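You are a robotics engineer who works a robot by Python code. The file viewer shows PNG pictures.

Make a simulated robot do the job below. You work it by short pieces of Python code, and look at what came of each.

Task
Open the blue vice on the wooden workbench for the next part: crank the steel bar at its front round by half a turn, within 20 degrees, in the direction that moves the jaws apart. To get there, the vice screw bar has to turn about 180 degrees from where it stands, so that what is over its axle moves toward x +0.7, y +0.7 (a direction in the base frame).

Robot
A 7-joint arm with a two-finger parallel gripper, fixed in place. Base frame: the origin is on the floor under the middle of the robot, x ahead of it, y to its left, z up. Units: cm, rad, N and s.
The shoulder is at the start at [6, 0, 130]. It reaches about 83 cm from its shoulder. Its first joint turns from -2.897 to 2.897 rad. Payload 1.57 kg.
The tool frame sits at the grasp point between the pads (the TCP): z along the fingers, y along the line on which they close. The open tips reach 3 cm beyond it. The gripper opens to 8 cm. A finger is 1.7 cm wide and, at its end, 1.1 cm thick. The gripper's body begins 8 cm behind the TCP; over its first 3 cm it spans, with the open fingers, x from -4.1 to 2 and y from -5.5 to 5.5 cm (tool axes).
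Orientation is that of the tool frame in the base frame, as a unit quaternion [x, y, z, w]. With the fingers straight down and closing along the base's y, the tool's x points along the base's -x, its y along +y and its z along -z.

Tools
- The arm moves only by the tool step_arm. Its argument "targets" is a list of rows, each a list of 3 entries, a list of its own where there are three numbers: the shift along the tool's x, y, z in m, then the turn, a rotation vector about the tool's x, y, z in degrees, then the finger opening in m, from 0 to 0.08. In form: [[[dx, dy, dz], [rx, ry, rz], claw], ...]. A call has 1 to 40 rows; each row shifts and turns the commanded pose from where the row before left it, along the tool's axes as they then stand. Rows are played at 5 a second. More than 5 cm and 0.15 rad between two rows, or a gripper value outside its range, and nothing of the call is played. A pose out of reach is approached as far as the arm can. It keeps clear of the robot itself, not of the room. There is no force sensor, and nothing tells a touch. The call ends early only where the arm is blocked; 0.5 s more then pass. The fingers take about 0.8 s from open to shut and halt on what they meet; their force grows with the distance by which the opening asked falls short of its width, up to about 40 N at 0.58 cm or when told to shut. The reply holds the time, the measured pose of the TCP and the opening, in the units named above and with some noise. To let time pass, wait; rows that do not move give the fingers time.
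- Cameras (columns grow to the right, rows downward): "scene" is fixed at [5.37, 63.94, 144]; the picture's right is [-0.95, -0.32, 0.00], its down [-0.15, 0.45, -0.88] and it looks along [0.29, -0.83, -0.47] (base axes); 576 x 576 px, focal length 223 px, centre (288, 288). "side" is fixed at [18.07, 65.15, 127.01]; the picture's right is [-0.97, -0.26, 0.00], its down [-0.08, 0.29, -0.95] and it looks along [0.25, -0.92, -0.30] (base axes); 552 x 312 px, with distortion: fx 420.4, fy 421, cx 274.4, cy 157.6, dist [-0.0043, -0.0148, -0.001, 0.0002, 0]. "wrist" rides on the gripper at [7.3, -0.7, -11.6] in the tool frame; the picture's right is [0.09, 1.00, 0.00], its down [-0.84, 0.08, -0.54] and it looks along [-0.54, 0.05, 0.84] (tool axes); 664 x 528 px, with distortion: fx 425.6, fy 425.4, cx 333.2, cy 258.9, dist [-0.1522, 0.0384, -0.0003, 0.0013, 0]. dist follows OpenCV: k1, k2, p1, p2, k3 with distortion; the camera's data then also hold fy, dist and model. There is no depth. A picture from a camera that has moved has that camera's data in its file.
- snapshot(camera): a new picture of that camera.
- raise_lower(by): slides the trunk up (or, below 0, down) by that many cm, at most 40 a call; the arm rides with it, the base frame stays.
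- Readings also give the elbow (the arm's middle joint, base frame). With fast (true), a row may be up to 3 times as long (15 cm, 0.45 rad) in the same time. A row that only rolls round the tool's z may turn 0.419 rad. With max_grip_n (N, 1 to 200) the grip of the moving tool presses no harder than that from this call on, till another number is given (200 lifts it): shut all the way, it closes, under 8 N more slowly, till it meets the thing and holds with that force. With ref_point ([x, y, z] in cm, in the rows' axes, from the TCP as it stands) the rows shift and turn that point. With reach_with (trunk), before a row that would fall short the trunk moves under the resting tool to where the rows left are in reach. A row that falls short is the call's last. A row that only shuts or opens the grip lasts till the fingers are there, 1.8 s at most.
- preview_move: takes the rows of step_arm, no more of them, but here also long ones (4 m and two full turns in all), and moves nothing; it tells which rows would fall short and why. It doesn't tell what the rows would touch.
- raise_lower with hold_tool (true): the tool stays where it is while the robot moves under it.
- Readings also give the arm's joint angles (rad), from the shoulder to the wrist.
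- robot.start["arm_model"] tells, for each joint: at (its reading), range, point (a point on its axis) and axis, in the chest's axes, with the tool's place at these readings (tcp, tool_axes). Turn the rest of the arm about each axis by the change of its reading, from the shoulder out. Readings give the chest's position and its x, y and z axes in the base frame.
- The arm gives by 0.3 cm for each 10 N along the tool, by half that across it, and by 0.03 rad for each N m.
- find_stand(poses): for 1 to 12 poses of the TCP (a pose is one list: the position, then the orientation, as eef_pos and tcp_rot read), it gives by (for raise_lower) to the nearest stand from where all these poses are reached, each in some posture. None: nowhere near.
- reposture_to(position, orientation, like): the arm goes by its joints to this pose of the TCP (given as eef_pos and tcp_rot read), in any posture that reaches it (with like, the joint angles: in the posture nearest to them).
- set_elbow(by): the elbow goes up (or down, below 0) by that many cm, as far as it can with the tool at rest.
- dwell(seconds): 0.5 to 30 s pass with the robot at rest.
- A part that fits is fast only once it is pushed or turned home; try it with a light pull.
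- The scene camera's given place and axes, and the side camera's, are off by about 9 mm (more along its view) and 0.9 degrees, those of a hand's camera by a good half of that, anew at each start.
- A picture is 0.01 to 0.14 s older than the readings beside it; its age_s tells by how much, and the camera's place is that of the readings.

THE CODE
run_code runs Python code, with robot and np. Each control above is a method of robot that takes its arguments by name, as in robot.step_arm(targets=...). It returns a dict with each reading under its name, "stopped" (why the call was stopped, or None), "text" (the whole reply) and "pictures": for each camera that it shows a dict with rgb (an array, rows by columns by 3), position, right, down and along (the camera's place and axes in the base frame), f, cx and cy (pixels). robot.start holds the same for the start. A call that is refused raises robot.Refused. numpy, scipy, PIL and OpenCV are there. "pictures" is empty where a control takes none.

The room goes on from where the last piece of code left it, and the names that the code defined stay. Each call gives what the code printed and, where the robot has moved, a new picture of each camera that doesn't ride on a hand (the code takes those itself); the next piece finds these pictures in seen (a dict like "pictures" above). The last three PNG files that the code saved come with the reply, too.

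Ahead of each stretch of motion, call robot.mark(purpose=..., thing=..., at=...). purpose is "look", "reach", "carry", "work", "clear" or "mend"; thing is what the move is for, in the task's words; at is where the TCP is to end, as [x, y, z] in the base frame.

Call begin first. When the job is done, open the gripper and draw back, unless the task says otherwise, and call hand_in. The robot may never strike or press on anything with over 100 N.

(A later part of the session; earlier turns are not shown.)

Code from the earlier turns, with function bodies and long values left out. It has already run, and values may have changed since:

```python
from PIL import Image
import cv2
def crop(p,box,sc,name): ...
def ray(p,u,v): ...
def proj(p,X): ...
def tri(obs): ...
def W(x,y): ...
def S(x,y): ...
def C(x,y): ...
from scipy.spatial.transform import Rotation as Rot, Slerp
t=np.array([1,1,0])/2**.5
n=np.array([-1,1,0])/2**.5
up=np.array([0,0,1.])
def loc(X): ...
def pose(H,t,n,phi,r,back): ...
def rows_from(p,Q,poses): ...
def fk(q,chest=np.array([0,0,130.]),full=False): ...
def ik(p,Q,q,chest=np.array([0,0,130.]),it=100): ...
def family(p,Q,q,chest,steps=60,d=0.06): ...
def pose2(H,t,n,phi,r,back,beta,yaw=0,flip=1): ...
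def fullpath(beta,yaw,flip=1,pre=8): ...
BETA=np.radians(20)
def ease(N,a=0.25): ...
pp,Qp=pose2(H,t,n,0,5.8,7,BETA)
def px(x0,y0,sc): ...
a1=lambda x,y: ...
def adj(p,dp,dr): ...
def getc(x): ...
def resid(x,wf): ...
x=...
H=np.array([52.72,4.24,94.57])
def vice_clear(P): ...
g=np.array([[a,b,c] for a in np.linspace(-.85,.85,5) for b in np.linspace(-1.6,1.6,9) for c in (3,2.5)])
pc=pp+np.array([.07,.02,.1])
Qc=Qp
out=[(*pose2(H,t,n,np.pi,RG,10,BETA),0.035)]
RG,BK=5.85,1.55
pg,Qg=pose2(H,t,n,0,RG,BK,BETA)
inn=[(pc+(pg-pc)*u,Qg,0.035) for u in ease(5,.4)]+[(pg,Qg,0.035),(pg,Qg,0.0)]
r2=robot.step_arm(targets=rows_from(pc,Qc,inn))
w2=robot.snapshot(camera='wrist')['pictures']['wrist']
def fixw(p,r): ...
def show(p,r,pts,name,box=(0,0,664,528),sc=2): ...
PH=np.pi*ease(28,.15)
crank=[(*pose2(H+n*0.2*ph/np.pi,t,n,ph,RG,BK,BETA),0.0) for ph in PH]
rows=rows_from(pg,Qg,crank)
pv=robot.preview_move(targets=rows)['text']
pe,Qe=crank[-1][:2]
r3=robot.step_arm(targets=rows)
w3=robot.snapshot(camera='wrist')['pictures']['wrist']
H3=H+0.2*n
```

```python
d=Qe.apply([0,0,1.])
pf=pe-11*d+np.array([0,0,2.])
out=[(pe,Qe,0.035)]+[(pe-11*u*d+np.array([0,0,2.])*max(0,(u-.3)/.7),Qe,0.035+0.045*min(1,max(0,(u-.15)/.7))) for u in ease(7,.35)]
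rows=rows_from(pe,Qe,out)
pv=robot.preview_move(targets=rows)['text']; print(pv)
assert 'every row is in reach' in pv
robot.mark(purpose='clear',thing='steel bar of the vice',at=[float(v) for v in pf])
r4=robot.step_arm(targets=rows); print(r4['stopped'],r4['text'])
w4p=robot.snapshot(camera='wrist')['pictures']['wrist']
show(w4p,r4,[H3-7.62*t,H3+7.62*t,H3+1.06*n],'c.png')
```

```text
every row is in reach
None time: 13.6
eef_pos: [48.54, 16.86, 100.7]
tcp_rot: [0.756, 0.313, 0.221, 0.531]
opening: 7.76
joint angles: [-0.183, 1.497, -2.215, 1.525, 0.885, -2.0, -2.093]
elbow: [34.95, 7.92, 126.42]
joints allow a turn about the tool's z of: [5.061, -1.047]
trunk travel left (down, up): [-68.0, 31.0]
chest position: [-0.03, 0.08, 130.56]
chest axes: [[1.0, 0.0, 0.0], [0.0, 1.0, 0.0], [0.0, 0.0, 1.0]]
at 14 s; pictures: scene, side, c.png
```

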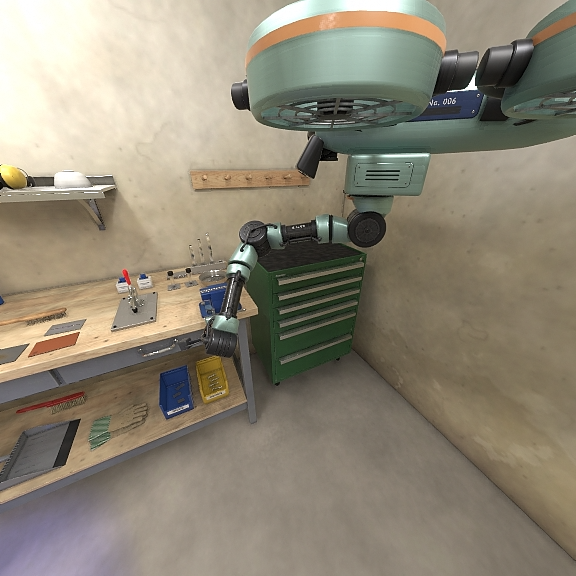

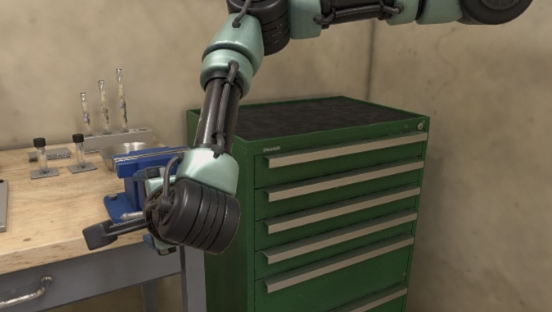

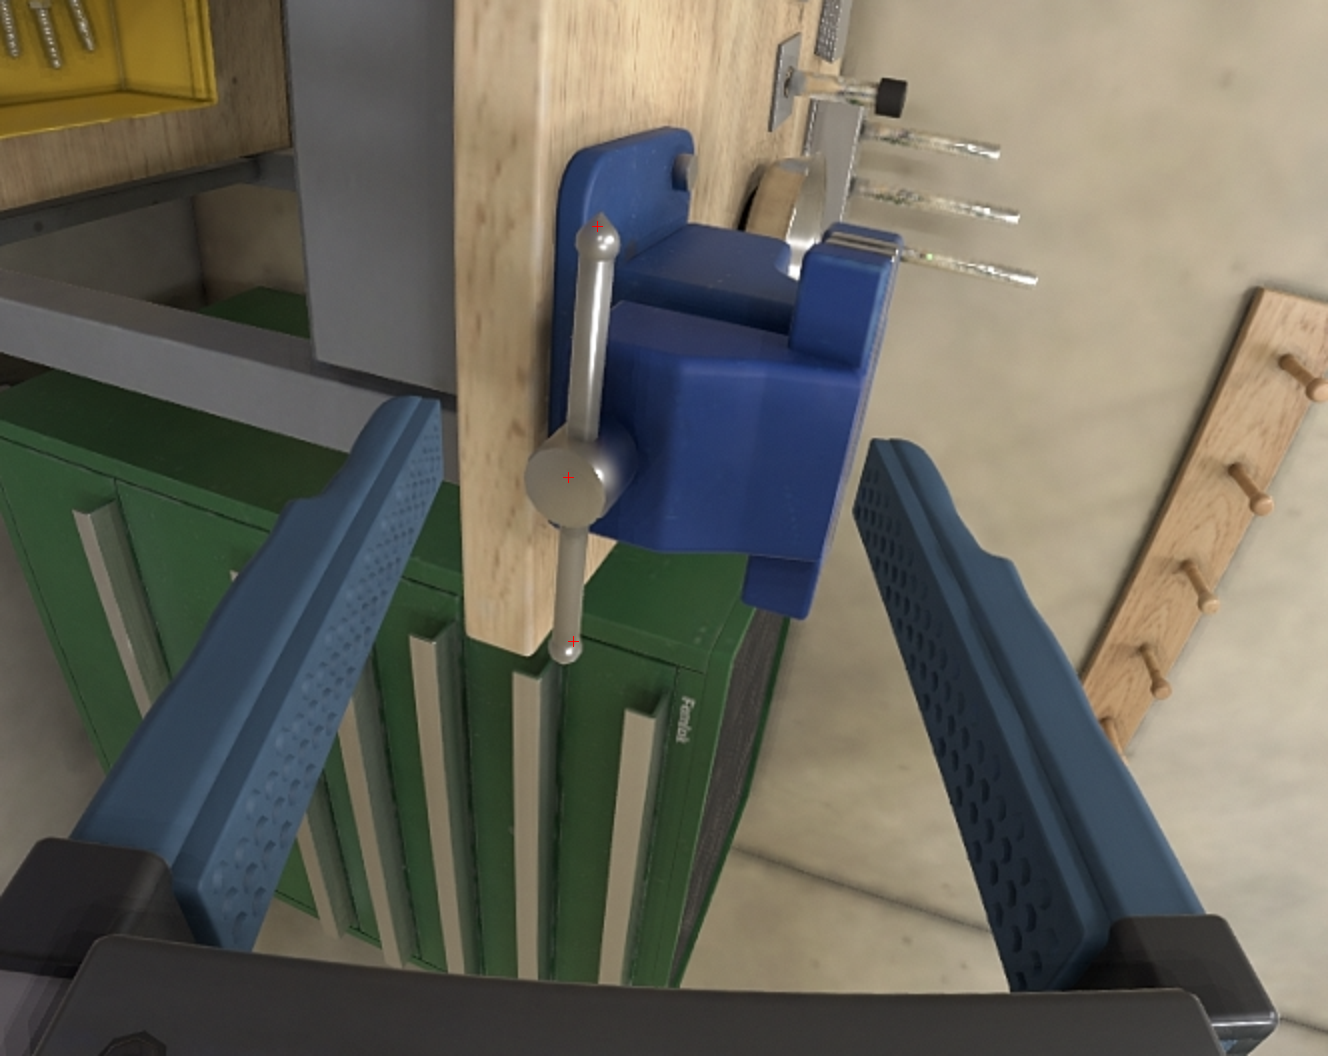

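```python
cw=fixw(w4p,r4)
def hit(u,v):
    o,r=ray(cw,u,v); return o+r*((H3-o)@n)/(r@n)
E1=hit(598.5/2-.25,243/2-.25);E2=hit(565/2-.25,649/2-.25)
v=E1-E2
print(np.round(E1,2),np.round(E2,2),np.linalg.norm(v),'turn',np.degrees(np.arctan2(v@up,-v@t))%360)
im=Image.new('RGB',(1200,600))
im.paste(Image.fromarray(w2['rgb']).crop((80,110,180,210)).resize((600,600),Image.BICUBIC),(0,0))
im.paste(Image.fromarray(w3['rgb']).crop((470,140,570,240)).resize((600,600),Image.BICUBIC),(600,0)); im.save('b.png')
```

```text
[57.64  9.44 94.66] [46.82 -1.38 94.26] 15.303018664283115 turn 178.50622547883512
at 14 s; pictures: b.png
```

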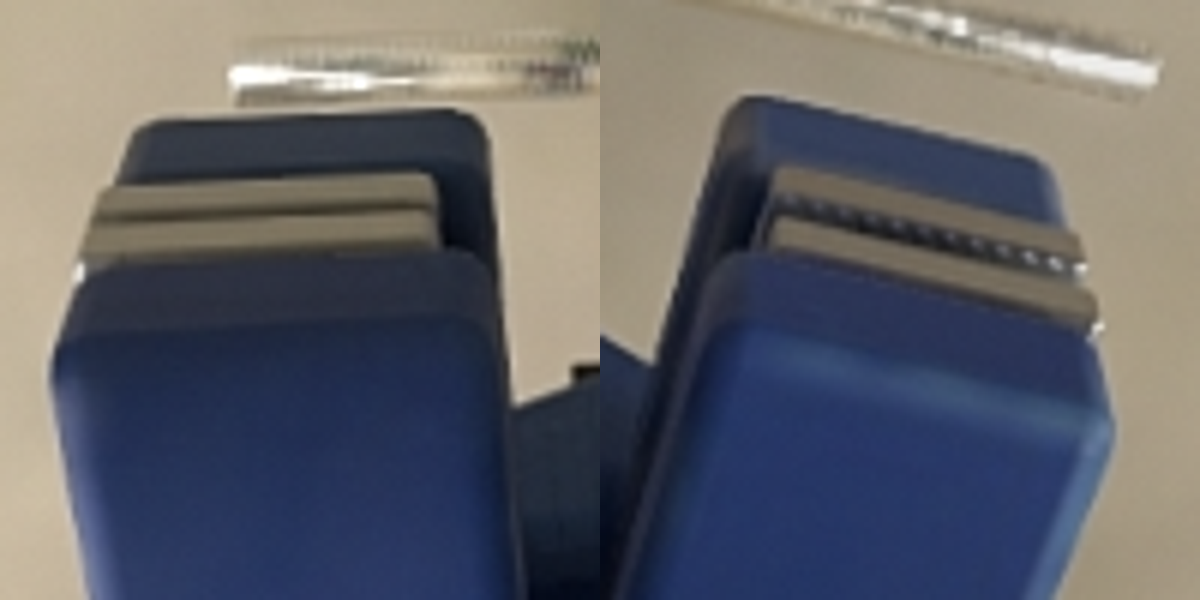

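Request:
hand_in()

```text
Handed in.
```

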